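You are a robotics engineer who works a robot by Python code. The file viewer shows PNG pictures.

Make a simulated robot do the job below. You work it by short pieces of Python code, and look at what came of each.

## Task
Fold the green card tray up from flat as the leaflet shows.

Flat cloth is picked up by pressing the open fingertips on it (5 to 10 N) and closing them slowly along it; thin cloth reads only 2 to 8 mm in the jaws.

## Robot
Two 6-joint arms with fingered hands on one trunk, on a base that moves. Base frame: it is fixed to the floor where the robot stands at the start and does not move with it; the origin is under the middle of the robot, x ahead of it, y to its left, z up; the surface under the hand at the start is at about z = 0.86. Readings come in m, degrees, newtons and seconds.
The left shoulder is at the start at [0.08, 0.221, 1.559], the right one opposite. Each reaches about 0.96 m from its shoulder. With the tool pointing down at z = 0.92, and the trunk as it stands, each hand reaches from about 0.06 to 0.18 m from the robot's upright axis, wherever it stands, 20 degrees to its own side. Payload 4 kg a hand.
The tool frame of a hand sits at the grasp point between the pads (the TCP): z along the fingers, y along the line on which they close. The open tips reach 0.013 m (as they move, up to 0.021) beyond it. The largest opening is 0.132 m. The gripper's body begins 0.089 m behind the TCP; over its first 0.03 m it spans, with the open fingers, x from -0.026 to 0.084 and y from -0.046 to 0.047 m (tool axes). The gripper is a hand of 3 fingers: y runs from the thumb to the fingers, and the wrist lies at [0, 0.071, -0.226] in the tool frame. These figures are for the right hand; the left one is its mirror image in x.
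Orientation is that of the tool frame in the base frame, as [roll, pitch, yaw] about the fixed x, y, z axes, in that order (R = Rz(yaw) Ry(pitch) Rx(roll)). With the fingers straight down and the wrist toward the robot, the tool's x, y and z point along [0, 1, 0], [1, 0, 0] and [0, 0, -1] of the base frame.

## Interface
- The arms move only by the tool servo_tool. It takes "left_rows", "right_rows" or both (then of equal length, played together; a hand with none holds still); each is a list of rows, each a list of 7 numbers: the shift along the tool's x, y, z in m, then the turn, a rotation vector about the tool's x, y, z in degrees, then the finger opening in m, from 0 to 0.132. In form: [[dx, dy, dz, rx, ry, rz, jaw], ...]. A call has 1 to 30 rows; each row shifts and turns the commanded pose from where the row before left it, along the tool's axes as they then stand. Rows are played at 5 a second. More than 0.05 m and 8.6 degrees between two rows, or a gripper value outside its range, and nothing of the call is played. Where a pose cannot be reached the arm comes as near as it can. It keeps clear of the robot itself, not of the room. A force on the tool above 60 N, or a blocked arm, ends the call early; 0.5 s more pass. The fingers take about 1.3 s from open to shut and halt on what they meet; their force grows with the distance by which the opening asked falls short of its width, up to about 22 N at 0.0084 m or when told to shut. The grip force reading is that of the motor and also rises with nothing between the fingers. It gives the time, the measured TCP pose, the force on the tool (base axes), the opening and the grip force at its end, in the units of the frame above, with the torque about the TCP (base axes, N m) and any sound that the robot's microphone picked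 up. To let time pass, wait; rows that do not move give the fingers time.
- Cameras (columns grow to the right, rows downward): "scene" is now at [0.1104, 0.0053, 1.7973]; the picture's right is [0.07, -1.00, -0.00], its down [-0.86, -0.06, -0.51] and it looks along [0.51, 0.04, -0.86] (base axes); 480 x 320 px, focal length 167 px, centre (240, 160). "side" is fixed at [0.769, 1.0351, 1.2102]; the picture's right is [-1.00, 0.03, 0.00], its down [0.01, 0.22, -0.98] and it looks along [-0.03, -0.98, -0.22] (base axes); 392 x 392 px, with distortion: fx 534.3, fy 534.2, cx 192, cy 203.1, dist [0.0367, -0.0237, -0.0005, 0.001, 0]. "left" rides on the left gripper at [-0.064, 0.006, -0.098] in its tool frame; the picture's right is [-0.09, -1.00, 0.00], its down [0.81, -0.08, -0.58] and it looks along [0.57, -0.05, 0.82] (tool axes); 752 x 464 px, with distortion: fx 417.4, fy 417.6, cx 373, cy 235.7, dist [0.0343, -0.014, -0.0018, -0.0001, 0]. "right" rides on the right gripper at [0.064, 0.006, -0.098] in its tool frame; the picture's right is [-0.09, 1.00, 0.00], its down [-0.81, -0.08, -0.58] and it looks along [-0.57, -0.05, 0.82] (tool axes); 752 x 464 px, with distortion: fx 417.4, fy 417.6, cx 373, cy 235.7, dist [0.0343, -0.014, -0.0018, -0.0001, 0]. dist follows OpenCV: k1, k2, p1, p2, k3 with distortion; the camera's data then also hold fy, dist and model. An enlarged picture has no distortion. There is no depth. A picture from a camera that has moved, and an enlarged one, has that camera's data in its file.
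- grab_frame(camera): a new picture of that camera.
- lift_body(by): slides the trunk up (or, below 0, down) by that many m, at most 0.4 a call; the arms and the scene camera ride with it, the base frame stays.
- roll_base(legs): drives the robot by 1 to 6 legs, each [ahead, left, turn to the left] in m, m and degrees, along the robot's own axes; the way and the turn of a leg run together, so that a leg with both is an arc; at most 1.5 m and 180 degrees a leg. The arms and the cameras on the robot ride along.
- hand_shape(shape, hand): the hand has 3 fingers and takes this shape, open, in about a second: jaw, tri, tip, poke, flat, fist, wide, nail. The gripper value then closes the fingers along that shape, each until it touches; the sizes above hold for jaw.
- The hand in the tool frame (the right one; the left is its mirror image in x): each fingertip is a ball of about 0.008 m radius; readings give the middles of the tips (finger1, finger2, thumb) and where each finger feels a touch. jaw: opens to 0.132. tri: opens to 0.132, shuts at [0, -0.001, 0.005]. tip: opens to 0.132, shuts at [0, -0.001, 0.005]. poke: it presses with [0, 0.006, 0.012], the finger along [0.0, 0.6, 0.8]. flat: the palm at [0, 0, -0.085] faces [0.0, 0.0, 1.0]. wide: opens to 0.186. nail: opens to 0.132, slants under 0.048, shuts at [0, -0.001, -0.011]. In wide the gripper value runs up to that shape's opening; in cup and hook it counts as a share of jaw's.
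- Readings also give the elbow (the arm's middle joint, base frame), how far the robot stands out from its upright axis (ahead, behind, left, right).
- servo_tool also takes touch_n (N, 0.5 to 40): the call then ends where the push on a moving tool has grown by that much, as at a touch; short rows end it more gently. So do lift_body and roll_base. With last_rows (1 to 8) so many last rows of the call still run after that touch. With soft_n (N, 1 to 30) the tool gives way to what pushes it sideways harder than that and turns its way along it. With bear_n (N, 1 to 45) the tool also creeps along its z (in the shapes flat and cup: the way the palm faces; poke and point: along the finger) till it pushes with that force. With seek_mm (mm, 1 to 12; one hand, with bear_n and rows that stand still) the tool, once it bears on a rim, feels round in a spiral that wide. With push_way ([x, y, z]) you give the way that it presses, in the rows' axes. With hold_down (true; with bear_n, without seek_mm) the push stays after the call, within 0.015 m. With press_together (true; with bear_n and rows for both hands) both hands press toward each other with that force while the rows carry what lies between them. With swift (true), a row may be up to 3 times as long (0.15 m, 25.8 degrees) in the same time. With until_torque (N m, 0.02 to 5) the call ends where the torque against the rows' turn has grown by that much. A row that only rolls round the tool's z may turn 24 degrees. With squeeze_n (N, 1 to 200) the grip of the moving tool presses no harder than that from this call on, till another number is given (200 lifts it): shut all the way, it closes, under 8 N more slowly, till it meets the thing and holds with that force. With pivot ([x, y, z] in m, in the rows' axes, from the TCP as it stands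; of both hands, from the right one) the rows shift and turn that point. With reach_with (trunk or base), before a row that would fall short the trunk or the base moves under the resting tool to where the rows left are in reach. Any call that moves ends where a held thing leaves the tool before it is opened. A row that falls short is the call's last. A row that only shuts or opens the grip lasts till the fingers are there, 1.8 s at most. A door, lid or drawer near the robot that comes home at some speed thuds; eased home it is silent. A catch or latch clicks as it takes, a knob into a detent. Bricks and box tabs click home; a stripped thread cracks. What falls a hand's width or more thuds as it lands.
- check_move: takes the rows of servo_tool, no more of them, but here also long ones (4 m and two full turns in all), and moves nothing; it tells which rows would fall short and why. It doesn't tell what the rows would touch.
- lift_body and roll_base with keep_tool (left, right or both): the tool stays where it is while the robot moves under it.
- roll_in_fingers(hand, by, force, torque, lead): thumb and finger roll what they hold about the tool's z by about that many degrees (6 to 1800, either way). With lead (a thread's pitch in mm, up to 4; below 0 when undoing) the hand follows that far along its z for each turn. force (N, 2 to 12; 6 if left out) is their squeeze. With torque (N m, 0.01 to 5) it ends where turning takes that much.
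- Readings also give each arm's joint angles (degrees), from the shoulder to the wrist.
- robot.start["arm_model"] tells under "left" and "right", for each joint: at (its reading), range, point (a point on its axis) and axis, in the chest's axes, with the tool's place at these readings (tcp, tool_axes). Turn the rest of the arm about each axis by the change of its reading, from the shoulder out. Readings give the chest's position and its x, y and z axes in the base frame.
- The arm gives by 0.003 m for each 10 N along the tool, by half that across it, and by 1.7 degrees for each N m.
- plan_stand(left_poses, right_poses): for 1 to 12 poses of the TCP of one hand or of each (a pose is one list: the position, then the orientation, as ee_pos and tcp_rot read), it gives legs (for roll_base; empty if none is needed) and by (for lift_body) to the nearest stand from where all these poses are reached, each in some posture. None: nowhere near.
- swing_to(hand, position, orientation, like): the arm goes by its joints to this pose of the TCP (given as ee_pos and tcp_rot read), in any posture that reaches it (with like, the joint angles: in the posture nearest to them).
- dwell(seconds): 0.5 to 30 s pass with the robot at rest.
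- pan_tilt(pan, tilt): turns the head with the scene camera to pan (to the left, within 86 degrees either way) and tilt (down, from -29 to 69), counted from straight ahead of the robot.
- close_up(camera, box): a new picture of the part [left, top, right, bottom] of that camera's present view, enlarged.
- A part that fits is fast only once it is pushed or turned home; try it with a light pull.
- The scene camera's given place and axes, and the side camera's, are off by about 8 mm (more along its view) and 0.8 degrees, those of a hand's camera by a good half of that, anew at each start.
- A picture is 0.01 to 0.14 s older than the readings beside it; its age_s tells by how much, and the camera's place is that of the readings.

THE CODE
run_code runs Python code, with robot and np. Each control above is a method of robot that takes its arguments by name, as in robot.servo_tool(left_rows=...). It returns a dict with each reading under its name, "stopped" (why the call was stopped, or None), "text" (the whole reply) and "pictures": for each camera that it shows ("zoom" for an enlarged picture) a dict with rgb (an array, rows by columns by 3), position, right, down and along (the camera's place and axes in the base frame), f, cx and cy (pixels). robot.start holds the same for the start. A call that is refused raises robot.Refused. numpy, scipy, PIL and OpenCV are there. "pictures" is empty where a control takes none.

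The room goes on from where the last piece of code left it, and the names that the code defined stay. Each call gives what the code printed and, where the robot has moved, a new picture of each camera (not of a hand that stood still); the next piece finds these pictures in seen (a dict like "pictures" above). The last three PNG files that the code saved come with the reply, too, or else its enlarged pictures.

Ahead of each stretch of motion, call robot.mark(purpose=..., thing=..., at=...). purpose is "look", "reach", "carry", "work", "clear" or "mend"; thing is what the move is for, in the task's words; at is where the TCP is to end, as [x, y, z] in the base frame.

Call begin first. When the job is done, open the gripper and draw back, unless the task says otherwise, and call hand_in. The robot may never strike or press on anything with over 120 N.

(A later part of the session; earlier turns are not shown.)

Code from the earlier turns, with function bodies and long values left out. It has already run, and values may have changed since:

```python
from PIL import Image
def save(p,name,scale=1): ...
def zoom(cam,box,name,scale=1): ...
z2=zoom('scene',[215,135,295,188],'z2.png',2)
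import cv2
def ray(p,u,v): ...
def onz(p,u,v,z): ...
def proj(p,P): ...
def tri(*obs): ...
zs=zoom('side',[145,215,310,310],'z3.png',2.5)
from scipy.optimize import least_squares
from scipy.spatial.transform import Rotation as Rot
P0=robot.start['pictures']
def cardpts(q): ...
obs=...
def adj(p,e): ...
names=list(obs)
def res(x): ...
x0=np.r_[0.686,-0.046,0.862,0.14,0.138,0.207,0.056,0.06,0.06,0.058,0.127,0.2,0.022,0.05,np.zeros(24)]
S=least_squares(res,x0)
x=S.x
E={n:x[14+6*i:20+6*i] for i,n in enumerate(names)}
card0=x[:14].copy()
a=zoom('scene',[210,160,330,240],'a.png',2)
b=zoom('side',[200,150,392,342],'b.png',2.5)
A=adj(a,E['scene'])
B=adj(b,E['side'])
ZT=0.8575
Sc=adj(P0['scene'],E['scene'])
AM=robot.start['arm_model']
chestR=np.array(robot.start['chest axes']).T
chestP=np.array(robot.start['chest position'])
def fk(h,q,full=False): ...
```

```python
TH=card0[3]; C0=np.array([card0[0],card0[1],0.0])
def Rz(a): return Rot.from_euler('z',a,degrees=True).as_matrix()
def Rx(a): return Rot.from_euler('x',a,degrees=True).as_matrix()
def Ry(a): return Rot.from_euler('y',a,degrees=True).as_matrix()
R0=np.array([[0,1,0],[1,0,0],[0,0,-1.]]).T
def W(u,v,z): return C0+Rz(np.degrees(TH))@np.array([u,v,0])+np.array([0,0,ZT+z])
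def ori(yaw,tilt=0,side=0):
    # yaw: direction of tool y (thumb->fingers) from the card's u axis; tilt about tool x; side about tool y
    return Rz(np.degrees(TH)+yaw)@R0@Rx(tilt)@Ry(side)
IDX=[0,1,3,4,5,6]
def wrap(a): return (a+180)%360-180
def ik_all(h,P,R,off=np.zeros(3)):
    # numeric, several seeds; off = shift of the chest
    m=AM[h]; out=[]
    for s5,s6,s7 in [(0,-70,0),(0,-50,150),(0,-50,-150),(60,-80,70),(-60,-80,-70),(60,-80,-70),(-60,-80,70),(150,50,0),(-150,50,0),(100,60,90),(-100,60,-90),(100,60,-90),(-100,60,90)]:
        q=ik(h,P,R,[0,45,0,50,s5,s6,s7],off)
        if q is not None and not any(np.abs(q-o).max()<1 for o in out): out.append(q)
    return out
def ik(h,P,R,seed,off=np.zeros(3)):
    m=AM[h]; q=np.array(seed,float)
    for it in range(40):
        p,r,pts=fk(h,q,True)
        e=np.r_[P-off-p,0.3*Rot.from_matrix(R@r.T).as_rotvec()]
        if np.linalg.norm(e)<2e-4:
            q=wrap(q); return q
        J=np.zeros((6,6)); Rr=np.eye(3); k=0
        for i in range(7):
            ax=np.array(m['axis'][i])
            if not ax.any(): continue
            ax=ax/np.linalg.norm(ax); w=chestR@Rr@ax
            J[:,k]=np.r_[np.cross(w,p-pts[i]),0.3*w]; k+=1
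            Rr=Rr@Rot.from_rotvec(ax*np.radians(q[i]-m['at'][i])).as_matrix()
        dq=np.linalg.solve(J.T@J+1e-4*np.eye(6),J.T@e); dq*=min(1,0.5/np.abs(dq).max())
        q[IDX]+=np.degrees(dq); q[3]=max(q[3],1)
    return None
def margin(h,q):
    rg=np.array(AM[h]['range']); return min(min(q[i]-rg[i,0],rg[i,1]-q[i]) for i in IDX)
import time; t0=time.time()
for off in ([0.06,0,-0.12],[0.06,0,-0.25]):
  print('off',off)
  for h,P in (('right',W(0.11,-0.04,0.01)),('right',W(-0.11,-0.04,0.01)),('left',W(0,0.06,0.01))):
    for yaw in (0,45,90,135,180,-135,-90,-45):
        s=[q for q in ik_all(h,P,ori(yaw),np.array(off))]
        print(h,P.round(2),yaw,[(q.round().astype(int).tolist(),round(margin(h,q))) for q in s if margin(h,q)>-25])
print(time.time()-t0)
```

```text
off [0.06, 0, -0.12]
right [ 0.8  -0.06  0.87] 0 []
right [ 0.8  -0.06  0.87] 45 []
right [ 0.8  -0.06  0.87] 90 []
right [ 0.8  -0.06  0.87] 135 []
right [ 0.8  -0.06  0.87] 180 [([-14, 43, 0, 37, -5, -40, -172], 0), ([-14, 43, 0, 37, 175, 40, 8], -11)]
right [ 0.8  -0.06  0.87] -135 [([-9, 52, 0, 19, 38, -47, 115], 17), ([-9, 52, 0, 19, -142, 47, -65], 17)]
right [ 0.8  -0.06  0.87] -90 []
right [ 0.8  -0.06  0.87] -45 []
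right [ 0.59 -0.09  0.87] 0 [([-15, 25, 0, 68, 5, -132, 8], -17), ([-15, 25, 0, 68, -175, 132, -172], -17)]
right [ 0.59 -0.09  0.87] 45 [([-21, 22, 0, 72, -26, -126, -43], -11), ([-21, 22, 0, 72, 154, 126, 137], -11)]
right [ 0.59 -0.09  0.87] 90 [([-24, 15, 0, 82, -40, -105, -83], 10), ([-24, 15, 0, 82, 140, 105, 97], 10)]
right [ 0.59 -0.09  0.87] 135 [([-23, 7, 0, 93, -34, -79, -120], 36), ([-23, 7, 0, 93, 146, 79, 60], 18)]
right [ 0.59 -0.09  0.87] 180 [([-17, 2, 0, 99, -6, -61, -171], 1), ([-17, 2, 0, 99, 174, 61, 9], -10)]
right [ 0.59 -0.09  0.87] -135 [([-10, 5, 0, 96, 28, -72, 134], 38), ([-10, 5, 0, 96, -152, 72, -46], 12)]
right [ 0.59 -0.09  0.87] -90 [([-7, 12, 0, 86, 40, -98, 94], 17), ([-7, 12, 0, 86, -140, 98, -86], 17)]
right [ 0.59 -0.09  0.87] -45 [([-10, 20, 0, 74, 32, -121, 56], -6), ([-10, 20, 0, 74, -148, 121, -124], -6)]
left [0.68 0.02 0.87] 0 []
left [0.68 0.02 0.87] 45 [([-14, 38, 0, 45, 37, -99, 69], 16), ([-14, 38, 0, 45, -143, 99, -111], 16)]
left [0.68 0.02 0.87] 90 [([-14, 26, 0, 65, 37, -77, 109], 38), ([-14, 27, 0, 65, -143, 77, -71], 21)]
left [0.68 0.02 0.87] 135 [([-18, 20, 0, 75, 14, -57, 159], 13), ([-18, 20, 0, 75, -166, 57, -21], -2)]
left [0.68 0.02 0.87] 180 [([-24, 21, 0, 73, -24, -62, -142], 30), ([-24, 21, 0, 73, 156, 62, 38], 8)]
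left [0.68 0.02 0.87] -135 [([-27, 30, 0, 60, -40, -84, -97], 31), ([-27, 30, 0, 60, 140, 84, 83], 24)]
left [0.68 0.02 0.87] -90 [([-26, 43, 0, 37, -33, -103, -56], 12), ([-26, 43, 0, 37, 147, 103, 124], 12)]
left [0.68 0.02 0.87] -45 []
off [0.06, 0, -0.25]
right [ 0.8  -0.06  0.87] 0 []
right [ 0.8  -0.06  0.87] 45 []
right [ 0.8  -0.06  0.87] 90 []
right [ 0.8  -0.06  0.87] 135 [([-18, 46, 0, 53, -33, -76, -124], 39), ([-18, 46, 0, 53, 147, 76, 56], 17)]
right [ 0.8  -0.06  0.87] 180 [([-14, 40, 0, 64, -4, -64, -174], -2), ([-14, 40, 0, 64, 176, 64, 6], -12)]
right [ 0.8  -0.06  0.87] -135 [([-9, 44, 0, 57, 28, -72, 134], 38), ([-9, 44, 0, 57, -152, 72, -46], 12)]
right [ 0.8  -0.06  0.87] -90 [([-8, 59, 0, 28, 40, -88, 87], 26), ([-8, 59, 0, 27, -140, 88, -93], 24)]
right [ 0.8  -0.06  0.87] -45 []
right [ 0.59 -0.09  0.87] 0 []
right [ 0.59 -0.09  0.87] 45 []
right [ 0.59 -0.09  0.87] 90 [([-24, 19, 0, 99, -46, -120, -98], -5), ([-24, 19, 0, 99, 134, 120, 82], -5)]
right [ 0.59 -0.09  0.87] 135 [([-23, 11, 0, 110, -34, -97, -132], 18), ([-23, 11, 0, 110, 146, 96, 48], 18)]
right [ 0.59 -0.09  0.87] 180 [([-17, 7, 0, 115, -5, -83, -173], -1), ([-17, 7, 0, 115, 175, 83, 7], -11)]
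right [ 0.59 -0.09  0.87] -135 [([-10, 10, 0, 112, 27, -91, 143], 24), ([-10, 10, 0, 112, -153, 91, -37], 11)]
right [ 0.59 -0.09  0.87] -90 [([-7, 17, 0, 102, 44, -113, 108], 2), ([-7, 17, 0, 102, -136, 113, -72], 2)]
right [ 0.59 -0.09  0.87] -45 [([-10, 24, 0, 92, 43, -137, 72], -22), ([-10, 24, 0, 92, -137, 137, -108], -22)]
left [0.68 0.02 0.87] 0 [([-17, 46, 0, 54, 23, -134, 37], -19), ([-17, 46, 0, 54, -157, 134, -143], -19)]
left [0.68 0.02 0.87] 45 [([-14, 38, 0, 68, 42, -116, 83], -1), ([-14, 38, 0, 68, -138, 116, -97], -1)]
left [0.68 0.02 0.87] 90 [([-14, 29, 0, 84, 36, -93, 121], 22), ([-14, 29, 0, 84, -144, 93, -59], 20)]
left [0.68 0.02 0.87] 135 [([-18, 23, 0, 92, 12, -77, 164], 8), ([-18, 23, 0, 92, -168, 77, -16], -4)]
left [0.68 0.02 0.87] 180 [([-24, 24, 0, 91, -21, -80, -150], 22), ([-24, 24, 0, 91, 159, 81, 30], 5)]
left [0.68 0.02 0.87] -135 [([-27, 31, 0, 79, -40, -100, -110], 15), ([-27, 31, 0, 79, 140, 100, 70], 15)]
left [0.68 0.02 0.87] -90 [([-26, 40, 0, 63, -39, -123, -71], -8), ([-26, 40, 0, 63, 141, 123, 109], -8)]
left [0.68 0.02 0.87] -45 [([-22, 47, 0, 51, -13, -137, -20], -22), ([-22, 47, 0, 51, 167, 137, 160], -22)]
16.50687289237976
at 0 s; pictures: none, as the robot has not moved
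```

```python
from scipy.spatial.transform import Slerp
last=dict(robot.start)
def upd(r,show=True,hands=('left','right')):
    global last,chestR,chestP
    last.update({k:v for k,v in r.items() if k!='pictures'})
    if 'chest position' in r:
        chestP=np.array(r['chest position']); chestR=np.array(r['chest axes']).T
    if show:
        print('t',r.get('time_s'),'stopped',r.get('stopped'))
        known=set(robot.start.keys())
        for h in hands:
            P,R=pose(h); print(' ',h,'uvz',uvz(P),'F',np.array(last[h+'_contact_force']),'M',np.array(last[h+'_moment']),'w',last[h+'_width'],'g',last[h+'_finger_force'],'q',last[h+'_joint angles'])
        for l in r['text'].split('\n'):
            if l.split(':')[0] not in known: print('  >',l)
    return r
def pose(h): return np.array(last[h+'_ee_pos']),Rot.from_euler('xyz',last[h+'_tcp_rot'],degrees=True).as_matrix()
def uvz(P):
    d=Rz(-np.degrees(TH))@(np.array(P)-C0); d[2]-=ZT; return d
def tips(h):
    P,R=pose(h); return np.array([uvz(P+R@np.array(t)) for t in last[h+'_fingertips']])
def rows_from(P,R,seq):
    rows=[]
    for p,r,j in seq:
        rows.append(list(R.T@(p-P))+list(Rot.from_matrix(R.T@r).as_rotvec(degrees=True))+[float(j)]); P,R=p,r
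    return [[float(x) for x in r] for r in rows]
def lin(a,b,n,ease=False):
    (P,R,j),(P2,R2,j2)=a,b; sl=Slerp([0,1],Rot.from_matrix([R,R2])); out=[]
    for i in range(1,n+1):
        s=i/n
        if ease: s=s*s*(3-2*s)
        out.append((P+(P2-P)*s,sl(s).as_matrix(),j+(j2-j)*s))
    return out
def sim(h,seq,off=np.zeros(3),q=None,every=3):
    q=np.array(last[h+'_joint angles'] if q is None else q,float)
    for i,(p,r,j) in enumerate(seq):
        q2=ik(h,p,r,q,off)
        if q2 is None: print(h,i,'NO IK'); continue
        q=q2
        if i%every==0 or i==len(seq)-1: print(h,i,p.round(3),q.round(),round(margin(h,q)))
    return q
off=np.array([0.06,0.07,0])
def sm(s): s=np.clip(s,0,1); return s*s*(3-2*s)
def turnpath(h,P,yaw0,P2,yaw2,j0,j2,n,tilt2=0,side2=0,lag=0.25):
    out=[]
    for i in range(1,n+1):
        s=i/n; e=0.5*s+0.5*sm(s)
        p=P+(P2-P)*sm(s); p[2]=P[2]+(P2[2]-P[2])*sm((s-lag)/(1-lag))
        out.append((p,ori(yaw0+(yaw2-yaw0)*e,tilt2*sm(s),side2*sm(s)),j0+(j2-j0)*sm(s)))
    return out
y0=-np.degrees(TH)
sR=turnpath('right',pose('right')[0]+off,y0,W(0.115,-0.05,0.19),-170,0.132,0.044,26)
sL=turnpath('left',pose('left')[0]+off,y0,W(0,0.06,0.19),90,0.132,0.05,26)
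qR=sim('right',sR,off); qL=sim('left',sL,off)
off2=off+[0,0,-0.15]
for h,q,P,yaw in [('right',qR,W(0.115,-0.05,0.005),-170),('right',qR,W(-0.115,-0.05,0.005),-170),('right',qR,W(0,-0.13,0.03),-170),('right',qR,W(0,0.0,0.03),-170),('right',qR,W(0,-0.12,0.005),-90),('left',qL,W(0,0.21,0.005),90),('left',qL,W(0,0.06,0.15),90)]:
    qq=ik(h,P,ori(yaw),q,off2); print(h,uvz(P),yaw,None if qq is None else (qq.round(),round(margin(h,qq))))
```

```text
right 0 [ 0.698 -0.172  0.986] [   2.   52.    0.   19.    1. -111.    1.] 4
right 2 NO IK
right 3 NO IK
right 4 NO IK
right 5 NO IK
right 6 NO IK
right 7 NO IK
right 8 NO IK
right 9 NO IK
right 11 NO IK
right 12 [ 0.754 -0.121  1.002] [  4.  47.   0.  32.  39. -90.  73.] 25
right 15 [ 0.773 -0.104  1.015] [  2.  42.   0.  43.  40. -79.  96.] 36
right 18 [ 0.79  -0.088  1.029] [ -0.  40.   0.  50.  34. -68. 118.] 47
right 21 [ 0.803 -0.076  1.041] [ -3.  39.   0.  54.  24. -60. 140.] 32
right 24 [ 0.81  -0.07   1.047] [ -5.  39.   0.  55.  13. -55. 159.] 13
right 25 [ 0.81  -0.07   1.048] [ -6.  38.   0.  55.  11. -55. 163.] 9
left 0 NO IK
left 1 NO IK
left 2 NO IK
left 3 NO IK
left 4 NO IK
left 6 [0.702 0.24  0.985] [ -2.  60.   0.   3.  16. -99.  22.] 1
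left 7 NO IK
left 9 [0.698 0.199 0.99 ] [  -5.   44.    0.   35.   26. -110.   42.] 5
left 12 [0.693 0.154 1.001] [  -8.   39.    0.   46.   34. -106.   61.] 9
left 15 [0.689 0.109 1.015] [ -12.   36.    0.   54.   39. -100.   79.] 15
left 18 [0.684 0.069 1.029] [-15.  33.   0.  61.  40. -92.  94.] 23
left 21 [0.681 0.038 1.041] [-19.  32.   0.  66.  38. -85. 108.] 30
left 24 [0.68  0.022 1.047] [-20.  31.   0.  69.  35. -80. 117.] 35
left 25 [0.679 0.021 1.048] [-21.  30.   0.  69.  35. -79. 119.] 36
right [ 0.115 -0.05   0.005] -170 (array([ -6.,  39.,   0.,  48.,  12., -48., 162.]), 10)
right [-0.115 -0.05   0.005] -170 (array([ -3.,  -0.,   0., 105.,  11., -67., 164.]), 8)
right [-0.   -0.13  0.03] -170 (array([  4.,  20.,   0.,  84.,  16., -67., 155.]), 17)
right [0.   0.   0.03] -170 (array([-11.,  18.,   0.,  87.,   6., -65., 171.]), 1)
right [ 0.    -0.12   0.005] -90 (array([   7.,   34.,    0.,   57.,   39., -101.,   78.]), 14)
left [-0.     0.21   0.005] 90 (array([ -6.,  20.,   0.,  79.,  38., -88., 107.]), 27)
left [0.   0.06 0.15] 90 (array([-21.,  34.,   0.,  82.,  34., -93., 128.]), 22)
at 0 s; pictures: none, as the robot has not moved
```

```python
robot.mark(purpose='reach',thing='green card tray',at=[0.698,-0.173,0.985])
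r=upd(robot.roll_base(legs=[[0.06,0.07,0]]))
print(last['robot x, y, heading'],last['chest position'])
a=zoom('scene',[300,150,430,237],'a.png',2)
```

```text
t 2.0 stopped None
  left uvz [0.0664 0.319  0.1286] F [ 0.7 -0.6  0.6] M [ 0.03 -0.01  0.01] w 0.1321 g 0.1 q [-0.3, 54.0, 0.0, 15.6, 0.2, -109.4, 0.3]
  right uvz [-0.0147 -0.1327  0.128 ] F [ 0.2 -0.1 -1.2] M [-0.01 -0.01  0.01] w 0.1319 g 0.0 q [1.9, 47.2, 0.0, 29.1, -1.4, -116.2, -2.1]
[0.061, 0.0738, -0.2] [0.0638, 0.0694, 1.559]
at 2 s; pictures: scene, right, left, side, a.png
```

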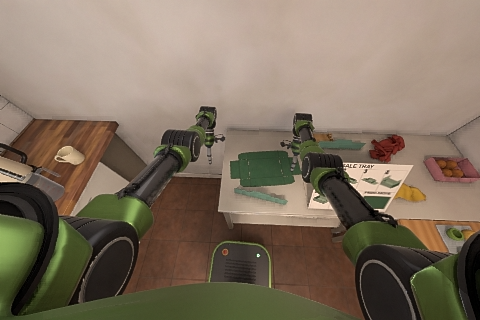

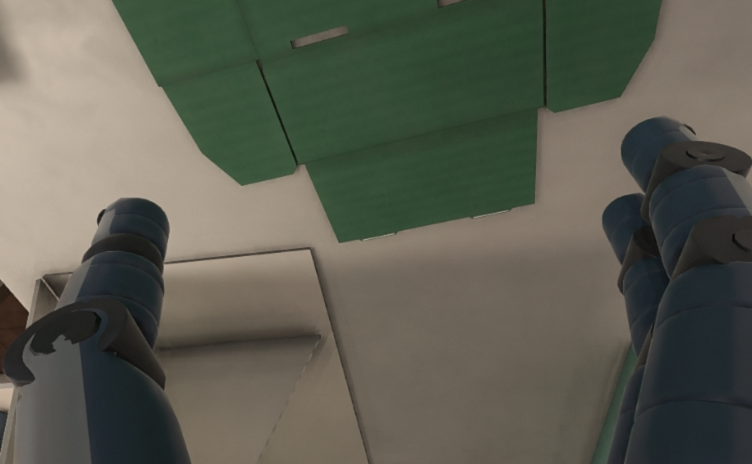

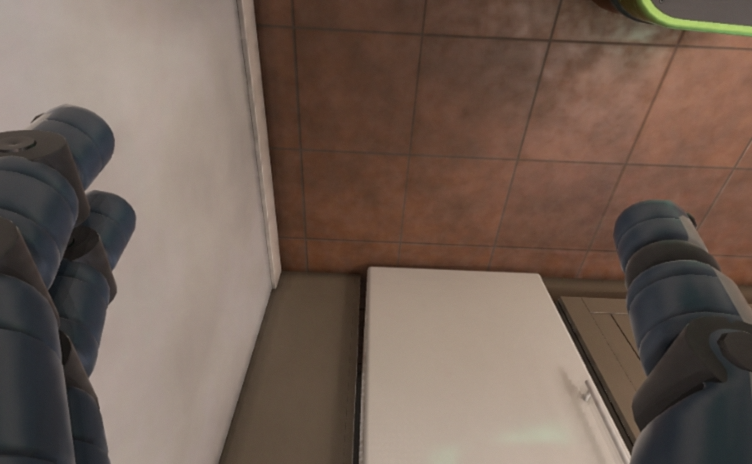

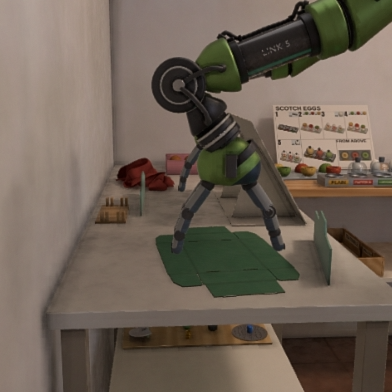

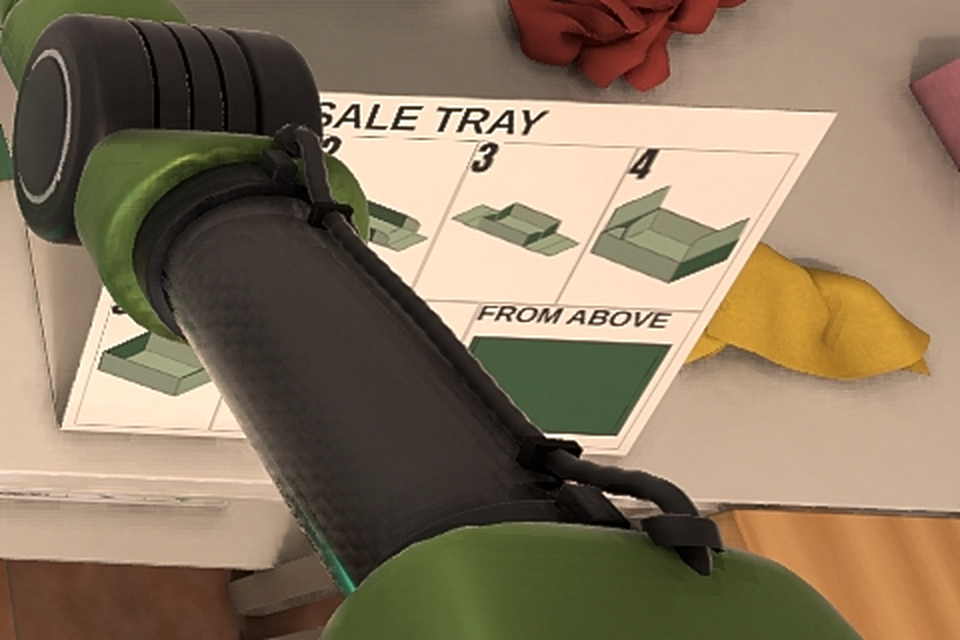

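```python
def turnpath(h,P,yaw0,P2,yaw2,j0,j2,n,tilt2=0,side2=0,lag=0.25,xlag=0.3,dip=0.02):
    out=[]
    for i in range(1,n+1):
        s=i/n; e=0.5*s+0.5*sm(s)
        p=P+(P2-P)*sm(s); p[2]=P[2]+(P2[2]-P[2])*sm((s-lag)/(1-lag))
        p[0]=P[0]+(P2[0]-P[0])*sm((s-xlag)/(1-xlag))
        out.append((p,ori(yaw0+(yaw2-yaw0)*e,tilt2*sm(s),side2*sm(s)),j0+(j2-j0)*sm(s)))
    return out
sR=turnpath('right',pose('right')[0],y0,W(0.115,-0.05,0.18),-172,0.132,0.044,26)
sL=turnpath('left',pose('left')[0],y0,W(0,0.06,0.18),90,0.132,0.05,26,xlag=0)
rR=rows_from(*pose('right'),sR); rL=rows_from(*pose('left'),sL)
print(np.abs(np.array(rR)).max(0))
print(robot.check_move(left_rows=rL,right_rows=rR)['text'])
```

```text
[0.0089 0.0087 0.004  0.1029 0.097  7.8283 0.1316]
every row is in reach
left fingertips at the last pose, as now bent (base frame): [[0.677, 0.098, 1.034], [0.653, 0.094, 1.034], [0.689, -0.051, 1.036]]
right fingertips at the last pose, as now bent (base frame): [[0.742, -0.101, 1.034], [0.734, -0.078, 1.034], [0.88, -0.046, 1.035]]
at 2 s; pictures: scene, side
```

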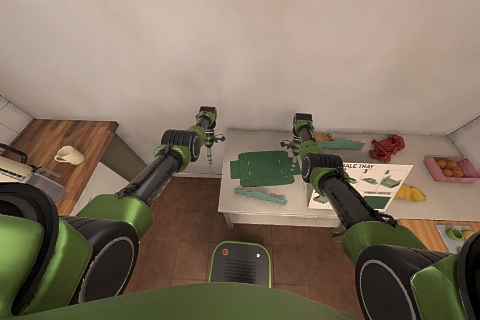

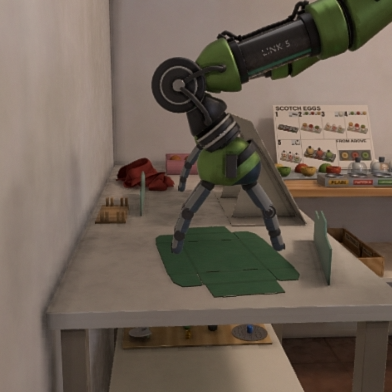

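```python
robot.mark(purpose='reach',thing='green card tray',at=W(0.115,-0.05,0.03).tolist())
upd(robot.hand_shape(shape='nail',hand='right'),hands=('right',))
print(last['right_fingertips'])
upd(robot.servo_tool(left_rows=rL,right_rows=rR))
print(last['right_fingertips'],last['left_fingertips'])
upd(robot.lift_body(by=-0.15))
print(tips('right'),tips('left'))
a=zoom('scene',[300,130,450,230],'a.png',2)
b=zoom('side',[135,170,225,260],'b.png',2.5)
```

```text
t 2.9 stopped None
  right uvz [-0.0134 -0.1312  0.127 ] F [-0.2 -0.2 -0.3] M [-0.04 -0.01  0.01] w 0.1319 g 0.2 q [1.9, 47.4, 0.0, 28.8, -1.4, -116.1, -2.1]
[[0.0119, 0.0739, 0.0053], [-0.0119, 0.0741, 0.0053], [-0.0007, -0.0751, 0.0031]]
t 9.5 stopped None
  left uvz [-0.002   0.0622  0.183 ] F [-0.3  0.9 -0.4] M [0.   0.04 0.02] w 0.05 g 0.1 q [-20.9, 28.8, 0.0, 70.7, 34.4, -78.7, 119.2]
  right uvz [ 0.1147 -0.048   0.1809] F [-0.4 -0.1 -0.2] M [ 0.   -0.03 -0.06] w 0.0441 g 0.1 q [-5.9, 37.0, 0.0, 56.8, 8.6, -54.5, 166.2]
  > left joints allow a turn about the tool's z of: [90.0, -40.0]
  > right joints allow a turn about the tool's z of: [0.0, -60.0]
[[0.0119, 0.0292, -0.0106], [-0.0116, 0.0298, -0.0115], [0.0001, -0.0303, -0.0124]] [[-0.0124, 0.0332, 0.005], [0.0123, 0.0338, 0.0045], [0.0001, -0.0338, 0.0041]]
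t 12.1 stopped None
  left uvz [-0.0028  0.0613  0.0324] F [-0.1  0.4 -0.8] M [ 0.05  0.01 -0.01] w 0.05 g 0.1 q [-21.0, 28.9, 0.0, 70.3, 34.4, -78.4, 119.1]
  right uvz [ 0.1119 -0.048   0.0316] F [-0.2  0.7 -0.6] M [-0.02  0.   -0.02] w 0.0441 g 0.0 q [-5.9, 37.0, 0.0, 56.6, 8.6, -54.4, 166.2]
[[ 0.0847 -0.0638  0.0423]
 [ 0.0808 -0.0406  0.0431]
 [ 0.1419 -0.0437  0.0439]] [[ 0.0096  0.0945  0.0275]
 [-0.0151  0.0951  0.0279]
 [-0.0029  0.0275  0.0282]]
at 12 s; pictures: scene, right, left, side, a.png, b.png
```

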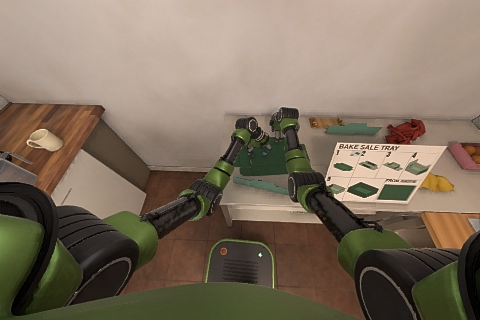

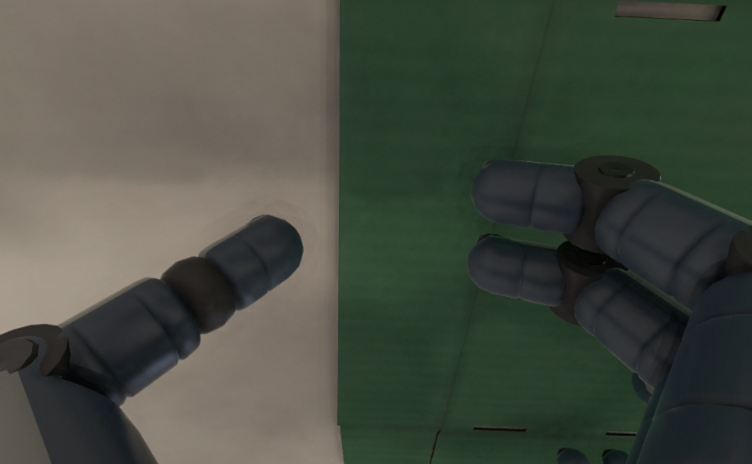

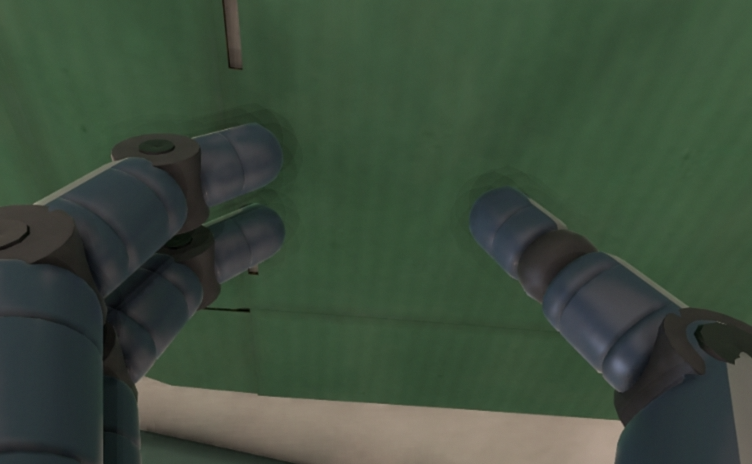

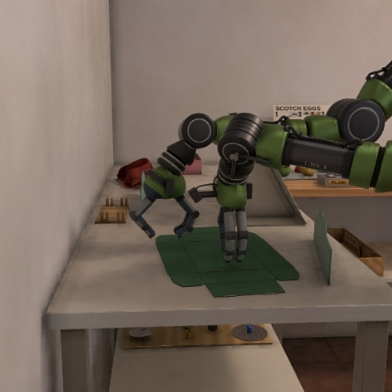

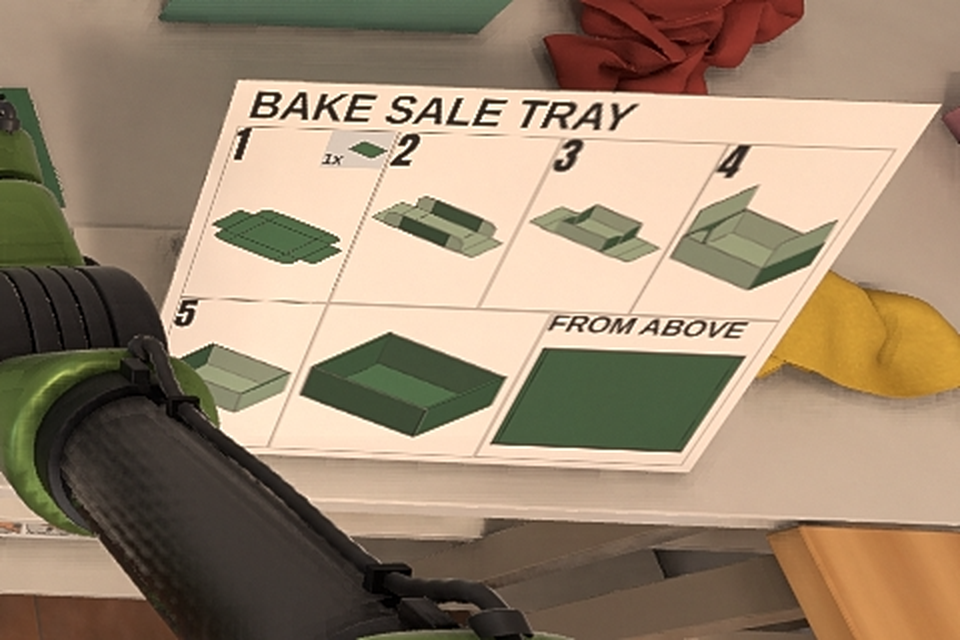

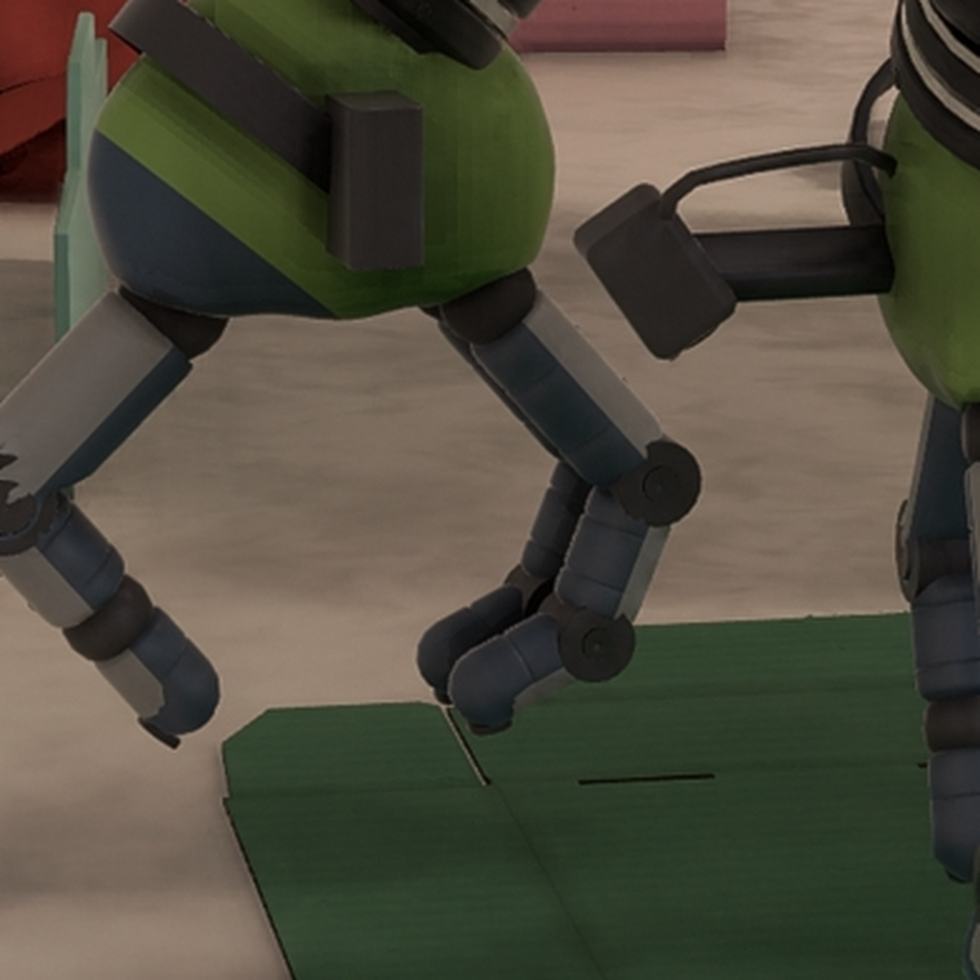

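```python
b=zoom('side',[135,215,200,250],'b.png',2.5)
print(b['rgb'].shape,b['f'])
Bp=adj(b,E['side'])
P,R=pose('right')
for t in last['right_fingertips']: print(proj(Bp,P+R@np.array(t))*2.5)
def overlay(p,lines,name,scale=1,e=None):
    if e is not None: p=adj(p,e)
    im=cv2.resize(np.ascontiguousarray(p['rgb']),None,fx=scale,fy=scale,interpolation=cv2.INTER_CUBIC)
    for L in lines:
        for A_,B_ in zip(L[:-1],L[1:]):
            pts=np.linspace(A_,B_,12); 
            dep=(pts-p['position'])@p['along']
            pts=pts[dep>0.03]
            if len(pts)<2: continue
            uv=(proj(p,pts)+0.5)*scale-0.5
            uv=uv[(np.abs(uv)<4000).all(1)]
            if len(uv)>1: cv2.polylines(im,[np.round(uv*8).astype(np.int32)],False,(255,255,0),1,cv2.LINE_AA,3)
    Image.fromarray(im).save(name)
hw,hl,HH=0.0692,0.1032,0.0556
flat=[[W(hw,hl,.002),W(hw,-hl,.002),W(-hw,-hl,.002),W(-hw,hl,.002),W(hw,hl,.002)],
[W(hw,hl,.002),W(hw+HH,hl,.002),W(hw+HH,-hl,.002),W(hw,-hl,.002)],[W(-hw,hl,.002),W(-hw-HH,hl,.002),W(-hw-HH,-hl,.002),W(-hw,-hl,.002)]]
overlay(seen['right'],flat,'r.png',1.3); overlay(seen['left'],flat,'l.png',1.3)
```

```text
(392, 392, 3) 3218.9
[[610.7426 443.9602]]
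[[662.4738 479.9304]]
[[229.2498 487.8796]]
at 12 s; pictures: b.png, r.png, l.png
```

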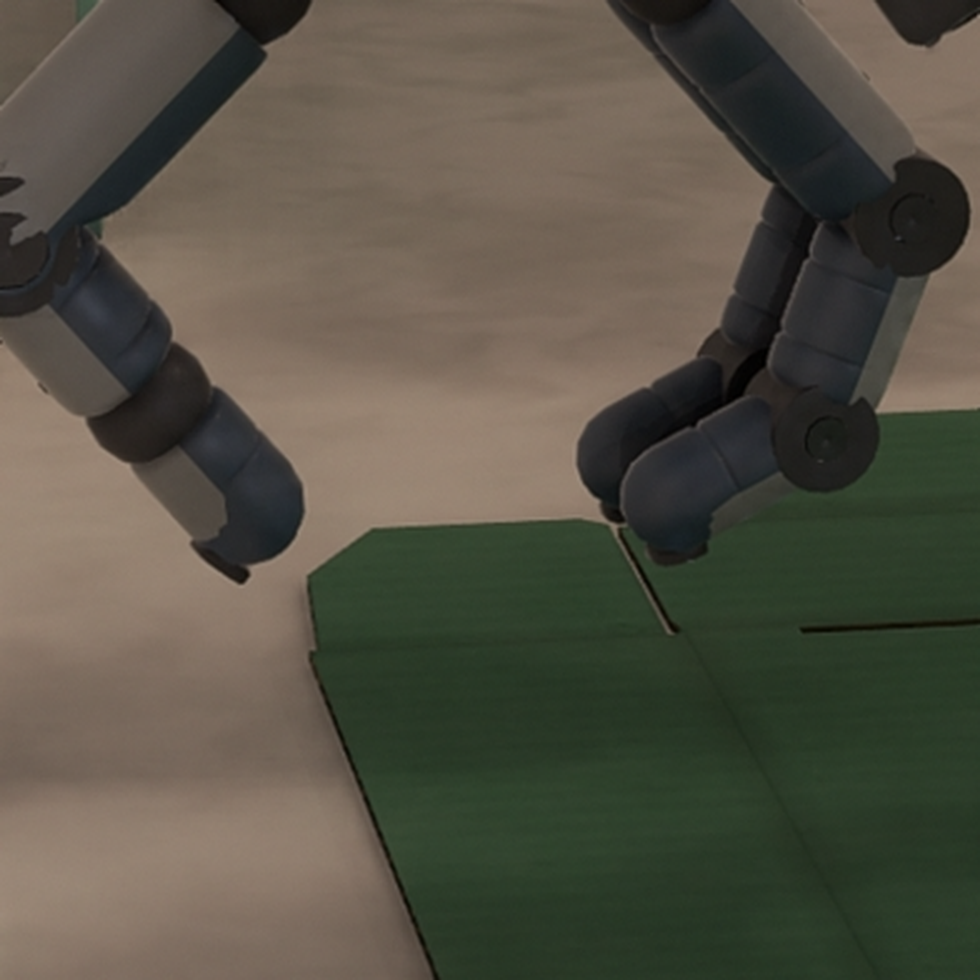

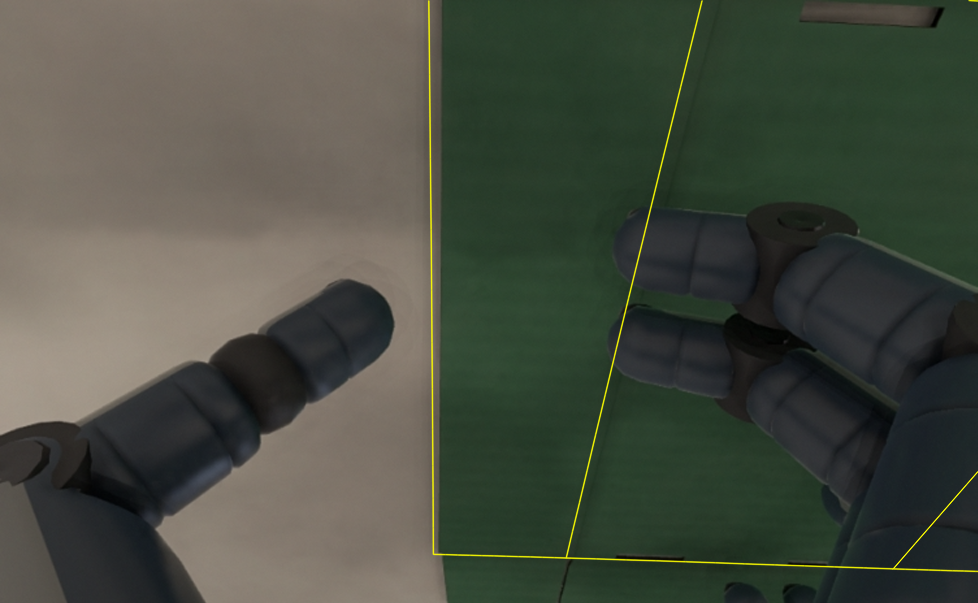

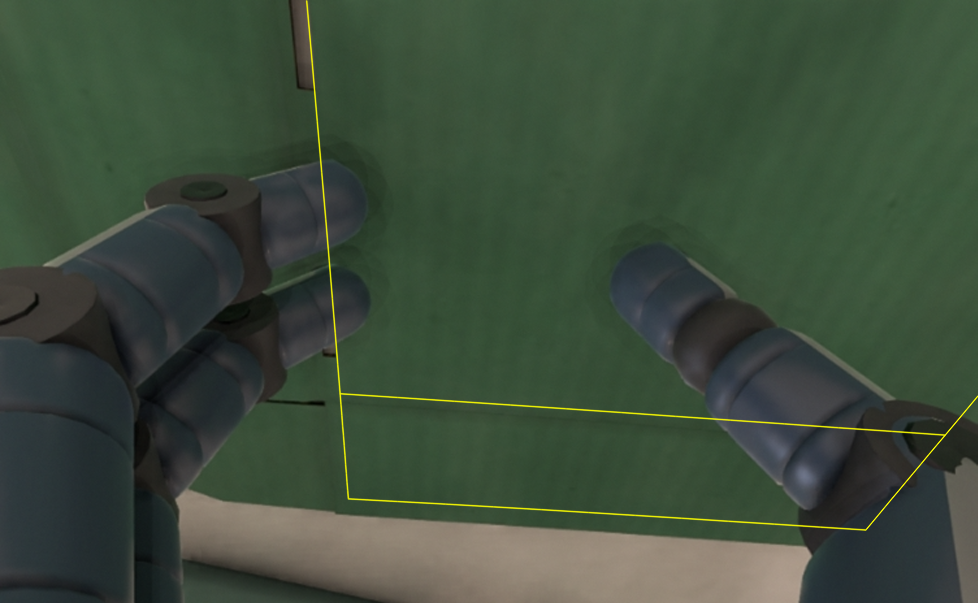

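```python
def tipov(h,p,rd,name,scale=1.5,e=None):
    P=np.array(rd[h+'_ee_pos']); R=Rot.from_euler('xyz',rd[h+'_tcp_rot'],degrees=True).as_matrix()
    if e is not None: p=e(p)
    im=cv2.resize(np.ascontiguousarray(p['rgb']),None,fx=scale,fy=scale,interpolation=cv2.INTER_CUBIC)
    im=np.clip(im*1.6,0,255).astype(np.uint8)
    for t in rd[h+'_fingertips']:
        c=P+R@np.array(t); d=c-p['position']; L=np.linalg.norm(d); d/=L
        a=np.cross(d,[0.3,0.5,0.8]); a/=np.linalg.norm(a); b=np.cross(d,a)
        ring=np.array([c+0.008*(a*np.cos(s)+b*np.sin(s)) for s in np.linspace(0,2*np.pi,40)])
        uv=(proj(p,ring)+0.5)*scale-0.5
        cv2.polylines(im,[np.round(uv*8).astype(np.int32)],False,(255,255,0),1,cv2.LINE_AA,3)
    Image.fromarray(im).save(name)
tipov('right',seen['right'],last,'r.png'); tipov('left',seen['left'],last,'l.png')
S1=dict(seen); L1=dict(last)
```

```text
at 12 s; pictures: r.png, l.png
```

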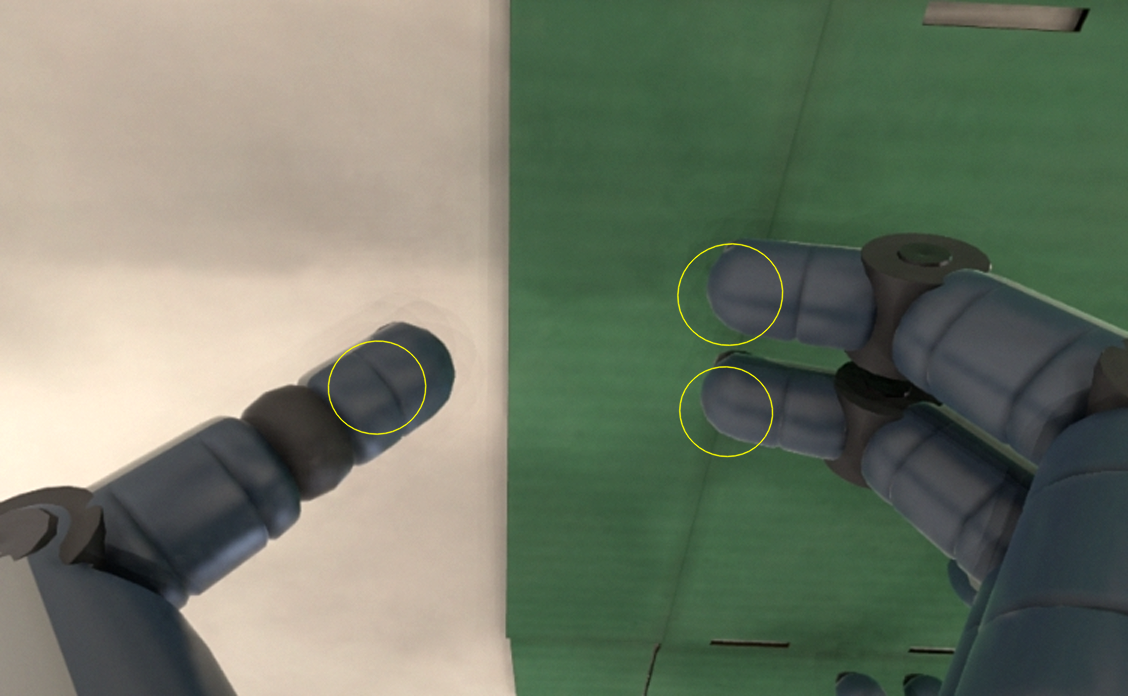

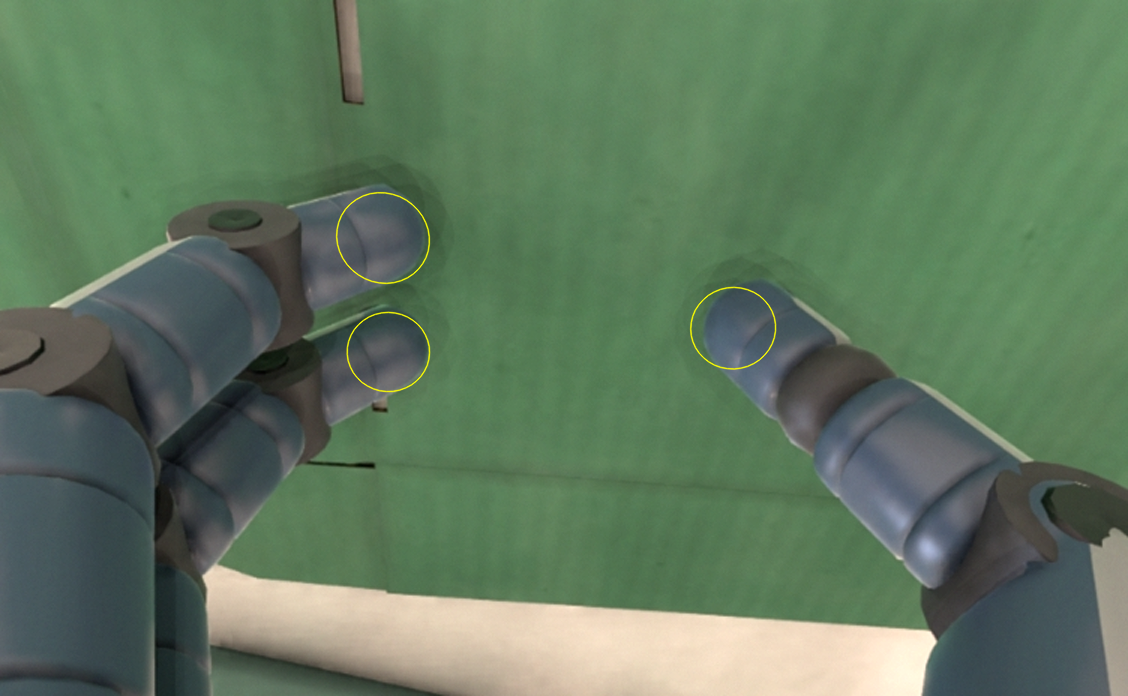

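```python
def rdpose(h,rd): return np.array(rd[h+'_ee_pos']),Rot.from_euler('xyz',rd[h+'_tcp_rot'],degrees=True).as_matrix()
def adjc(p,e):
    # correction in the camera's own axes
    M=np.array([p['right'],p['down'],p['along']]).T
    return adj(p,np.r_[M@e[:3],M@e[3:]])
O=[('scene',z2,2,obs['scene'][2]),('side',zs,2.5,obs['side'][2]),('right',P0['right'],1,obs['right'][2]),('left',P0['left'],1,obs['left'][2]),
('right',S1['right'],1.5,{'wallFL':(507,638),'baseFL':(657,645),'soFL':(711,643),'siFL':(789,644),'siNL':(909,650),'soFR':(925,13),'siFR':(1087,19)}),
('left',S1['left'],1.5,{'siFL':(354,102),'soNL':(380,410),'baseNL':(374,465),'wallNL':(387,592)})]
T=[('right',S1['right'],L1,1.5,[(757,287),(744,397),(406,369)]),('left',S1['left'],L1,1.5,[(380,231),(386,345),(746,322)])]
def res(x):
    C=cardpts(x[:14]); r=[]; Ee={n:x[14+6*i:20+6*i] for i,n in enumerate(names)}
    for n,p,s,o in O:
        pp=adjc(p,Ee[n]); sg=0.8 if n in('scene','side') else 2.0
        for k,uv in o.items(): r+=list((proj(pp,C[k])[0]-(np.array(uv)+0.5)/s+0.5)/sg)
    for n,p,rd,s,uvs in T:
        pp=adjc(p,Ee[n]); P,R=rdpose(n,rd)
        for t,uv in zip(rd[n+'_fingertips'],uvs): r+=list((proj(pp,P+R@np.array(t))[0]-(np.array(uv)+0.5)/s+0.5)/2.5)
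    for i,n in enumerate(names):
        sp,sr=(0.006,0.01) if i<2 else (0.003,0.006)
        r+=list(Ee[n][:3]/sp)+list(Ee[n][3:]/sr)
    r.append((x[2]-0.862)/0.005); r.append(x[7]-0.06)
    return np.array(r)
x0=np.r_[card0,np.zeros(24)]; x0[7]=0.06
S=least_squares(res,x0); x=S.x
print(x[:14],np.degrees(x[3])); print(x[14:].reshape(4,6)); print(np.abs(S.fun).max(),np.sqrt(np.mean(S.fun**2)))
print(np.sqrt(np.diag(np.linalg.inv(S.jac.T@S.jac)))[:4])
EC={n:x[14+6*i:20+6*i] for i,n in enumerate(names)}; card1=x[:14].copy()
```

```text
[ 0.6888 -0.0361  0.8621  0.1573  0.1392  0.2074  0.0558  0.06    0.0606  0.0586  0.1289  0.2028  0.0223  0.0507] 9.014273660103923
[[ 0.0004 -0.0042 -0.007  -0.0025 -0.0095 -0.014 ]
 [-0.0045 -0.0004 -0.0059  0.001  -0.0022 -0.0045]
 [-0.0046  0.0023 -0.0025 -0.0002  0.0045 -0.0017]
 [-0.0012  0.0008  0.0073  0.0029  0.0011 -0.0057]]
4.06778603890146 0.9345667731794667
[0.0004 0.0003 0.0009 0.0021]
at 12 s; pictures: none, as the robot has not moved
```

```python
TH=card1[3]; C0=np.array([card1[0],card1[1],0.]); ZT=0.860
hw,hl,HH=0.0696,0.1037,0.0558
def at(pt,R,tp): return W(*pt)-R@np.array(tp)
def cur(h,j=None):
    P,R=pose(h); return (P,R,last[h+'_width'] if j is None else j)
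NT=np.array([0.0001,-0.0308,-0.0124+0.0103])   # thumb nail tip, opening 0.044
Rf=ori(-172,-10)
sR=lin(cur('right',0.044),(at((0.1315,-0.05,0.005),Rf,NT),Rf,0.044),7,True)
sL=lin(cur('left',0.05),(W(0,0.063,0.002+0.013+0.003),ori(90),0.044),7,True)
rR=rows_from(*pose('right'),sR); rL=rows_from(*pose('left'),sL)
robot.mark(purpose='reach',thing='green card tray',at=sR[-1][0].tolist())
upd(robot.servo_tool(left_rows=rL,right_rows=rR))
robot.mark(purpose='work',thing='base of the green card tray',at=W(0,0.063,0.015).tolist())
upd(robot.servo_tool(left_rows=[[0,0,0,0,0,0,0.044]]*5,bear_n=12,hold_down=True))
print(tips('left'),tips('right'))
```

```text
t 13.9 stopped None
  left uvz [0.0001 0.0635 0.0174] F [-0.6  0.2  1.2] M [0.03 0.03 0.  ] w 0.0454 g 0.1 q [-20.4, 29.2, 0.0, 67.8, 35.0, -77.4, 117.6]
  right uvz [ 0.1029 -0.0537  0.0084] F [ 0.2  0.  -0.2] M [0.02 0.01 0.  ] w 0.0441 g 0.2 q [-6.1, 44.8, 0.0, 40.6, 6.8, -55.5, 166.6]
  > left joints allow a turn about the tool's z of: [80.0, -40.0]
  > right joints allow a turn about the tool's z of: [0.0, -30.0]
t 15.6 stopped None
  left uvz [0.0006 0.0639 0.0161] F [-3.6  3.1 13.6] M [0.34 0.07 0.1 ] w 0.0424 g 1.8 q [-20.4, 29.5, 0.0, 66.8, 34.8, -76.7, 117.4]
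  right uvz [ 0.101  -0.0532  0.0087] F [-1.   0.1 -0.2] M [-0.01  0.03  0.01] w 0.0441 g 0.1 q [-6.1, 45.0, 0.0, 40.1, 6.8, -55.3, 166.6]
  > left_mean force: [-2.78, 1.46, 10.86]
  > left_still pressing with: 12
  > left_touch: [[-0.0124, 0.0297, 0.0136], [0.0104, 0.0286, 0.014], [-0.0005, -0.0286, 0.0123]]
  > right_mean force: [-0.04, -0.15, -0.08]
  > left joints allow a turn about the tool's z of: [70.0, -40.0]
[[ 0.0124  0.0924  0.0125]
 [-0.0113  0.0929  0.0123]
 [ 0.0006  0.0364  0.0125]] [[ 0.0759 -0.0688  0.024 ]
 [ 0.0722 -0.0456  0.0251]
 [ 0.1326 -0.0487  0.0158]]
at 16 s; pictures: scene, right, left, side
```

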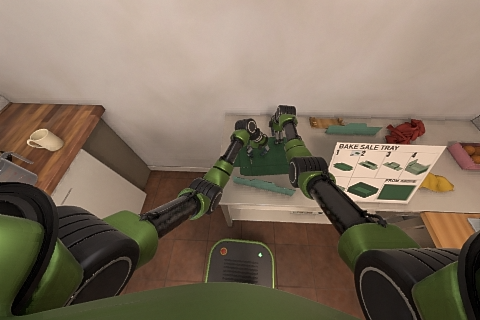

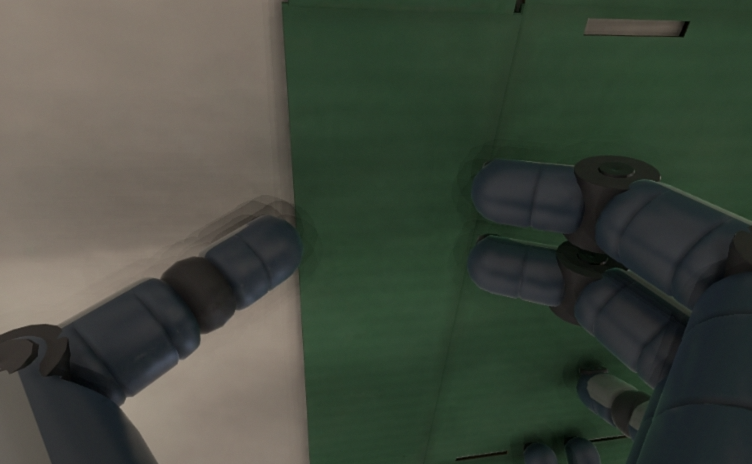

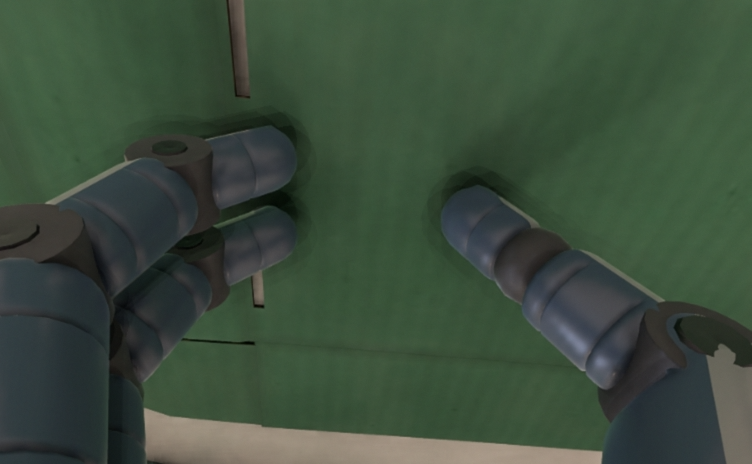

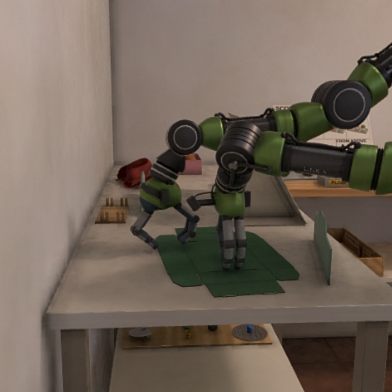

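```python
def tdir(h,d):  # card-frame direction in tool axes
    return pose(h)[1].T@(Rz(np.degrees(TH))@np.array(d,float))
def row(h,d,j): return [float(x) for x in tdir(h,d)]+[0,0,0,float(j)]
def tpt(h,tp):
    P,R=pose(h); return uvz(P+R@np.array(tp))
robot.mark(purpose='work',thing='far long wall of the tray',at=at((0.124,-0.05,0.001),Rf,NT).tolist())
upd(robot.servo_tool(right_rows=[row('right',(0,0,-0.0015),0.044)]*2+[[0,0,0,0,0,0,0.044]]*4,bear_n=2.5,push_way=tdir('right',(0,0,-1)).tolist()),hands=('right',))
print(tips('right'),tpt('right',NT))
b=zoom('side',[125,215,190,280],'b.png',2.5)
```

```text
t 17.1 stopped None
  right uvz [ 0.1021 -0.053   0.0028] F [-0.5  0.3  2.6] M [ 0.   -0.1  -0.04] w 0.0442 g 0.0 q [-6.1, 45.4, 0.0, 38.3, 7.0, -53.8, 166.3]
  > left_mean force: [-2.46, 1.6, 11.57]
  > left_still pressing with: 12
  > left_touch: [[-0.0115, 0.0292, 0.0141], [0.0107, 0.029, 0.0138], [-0.0002, -0.0326, 0.0146]]
  > right_mean force: [0.01, 0.04, 1.97]
  > right_touch: [-, -, [0.0004, -0.0293, -0.0017]]
  > right joints allow a turn about the tool's z of: [0.0, -30.0]
[[ 0.0771 -0.0686  0.0181]
 [ 0.0733 -0.0454  0.0191]
 [ 0.1328 -0.0489  0.0091]] [ 0.1325 -0.0487 -0.0003]
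at 17 s; pictures: scene, right, side, b.png
```

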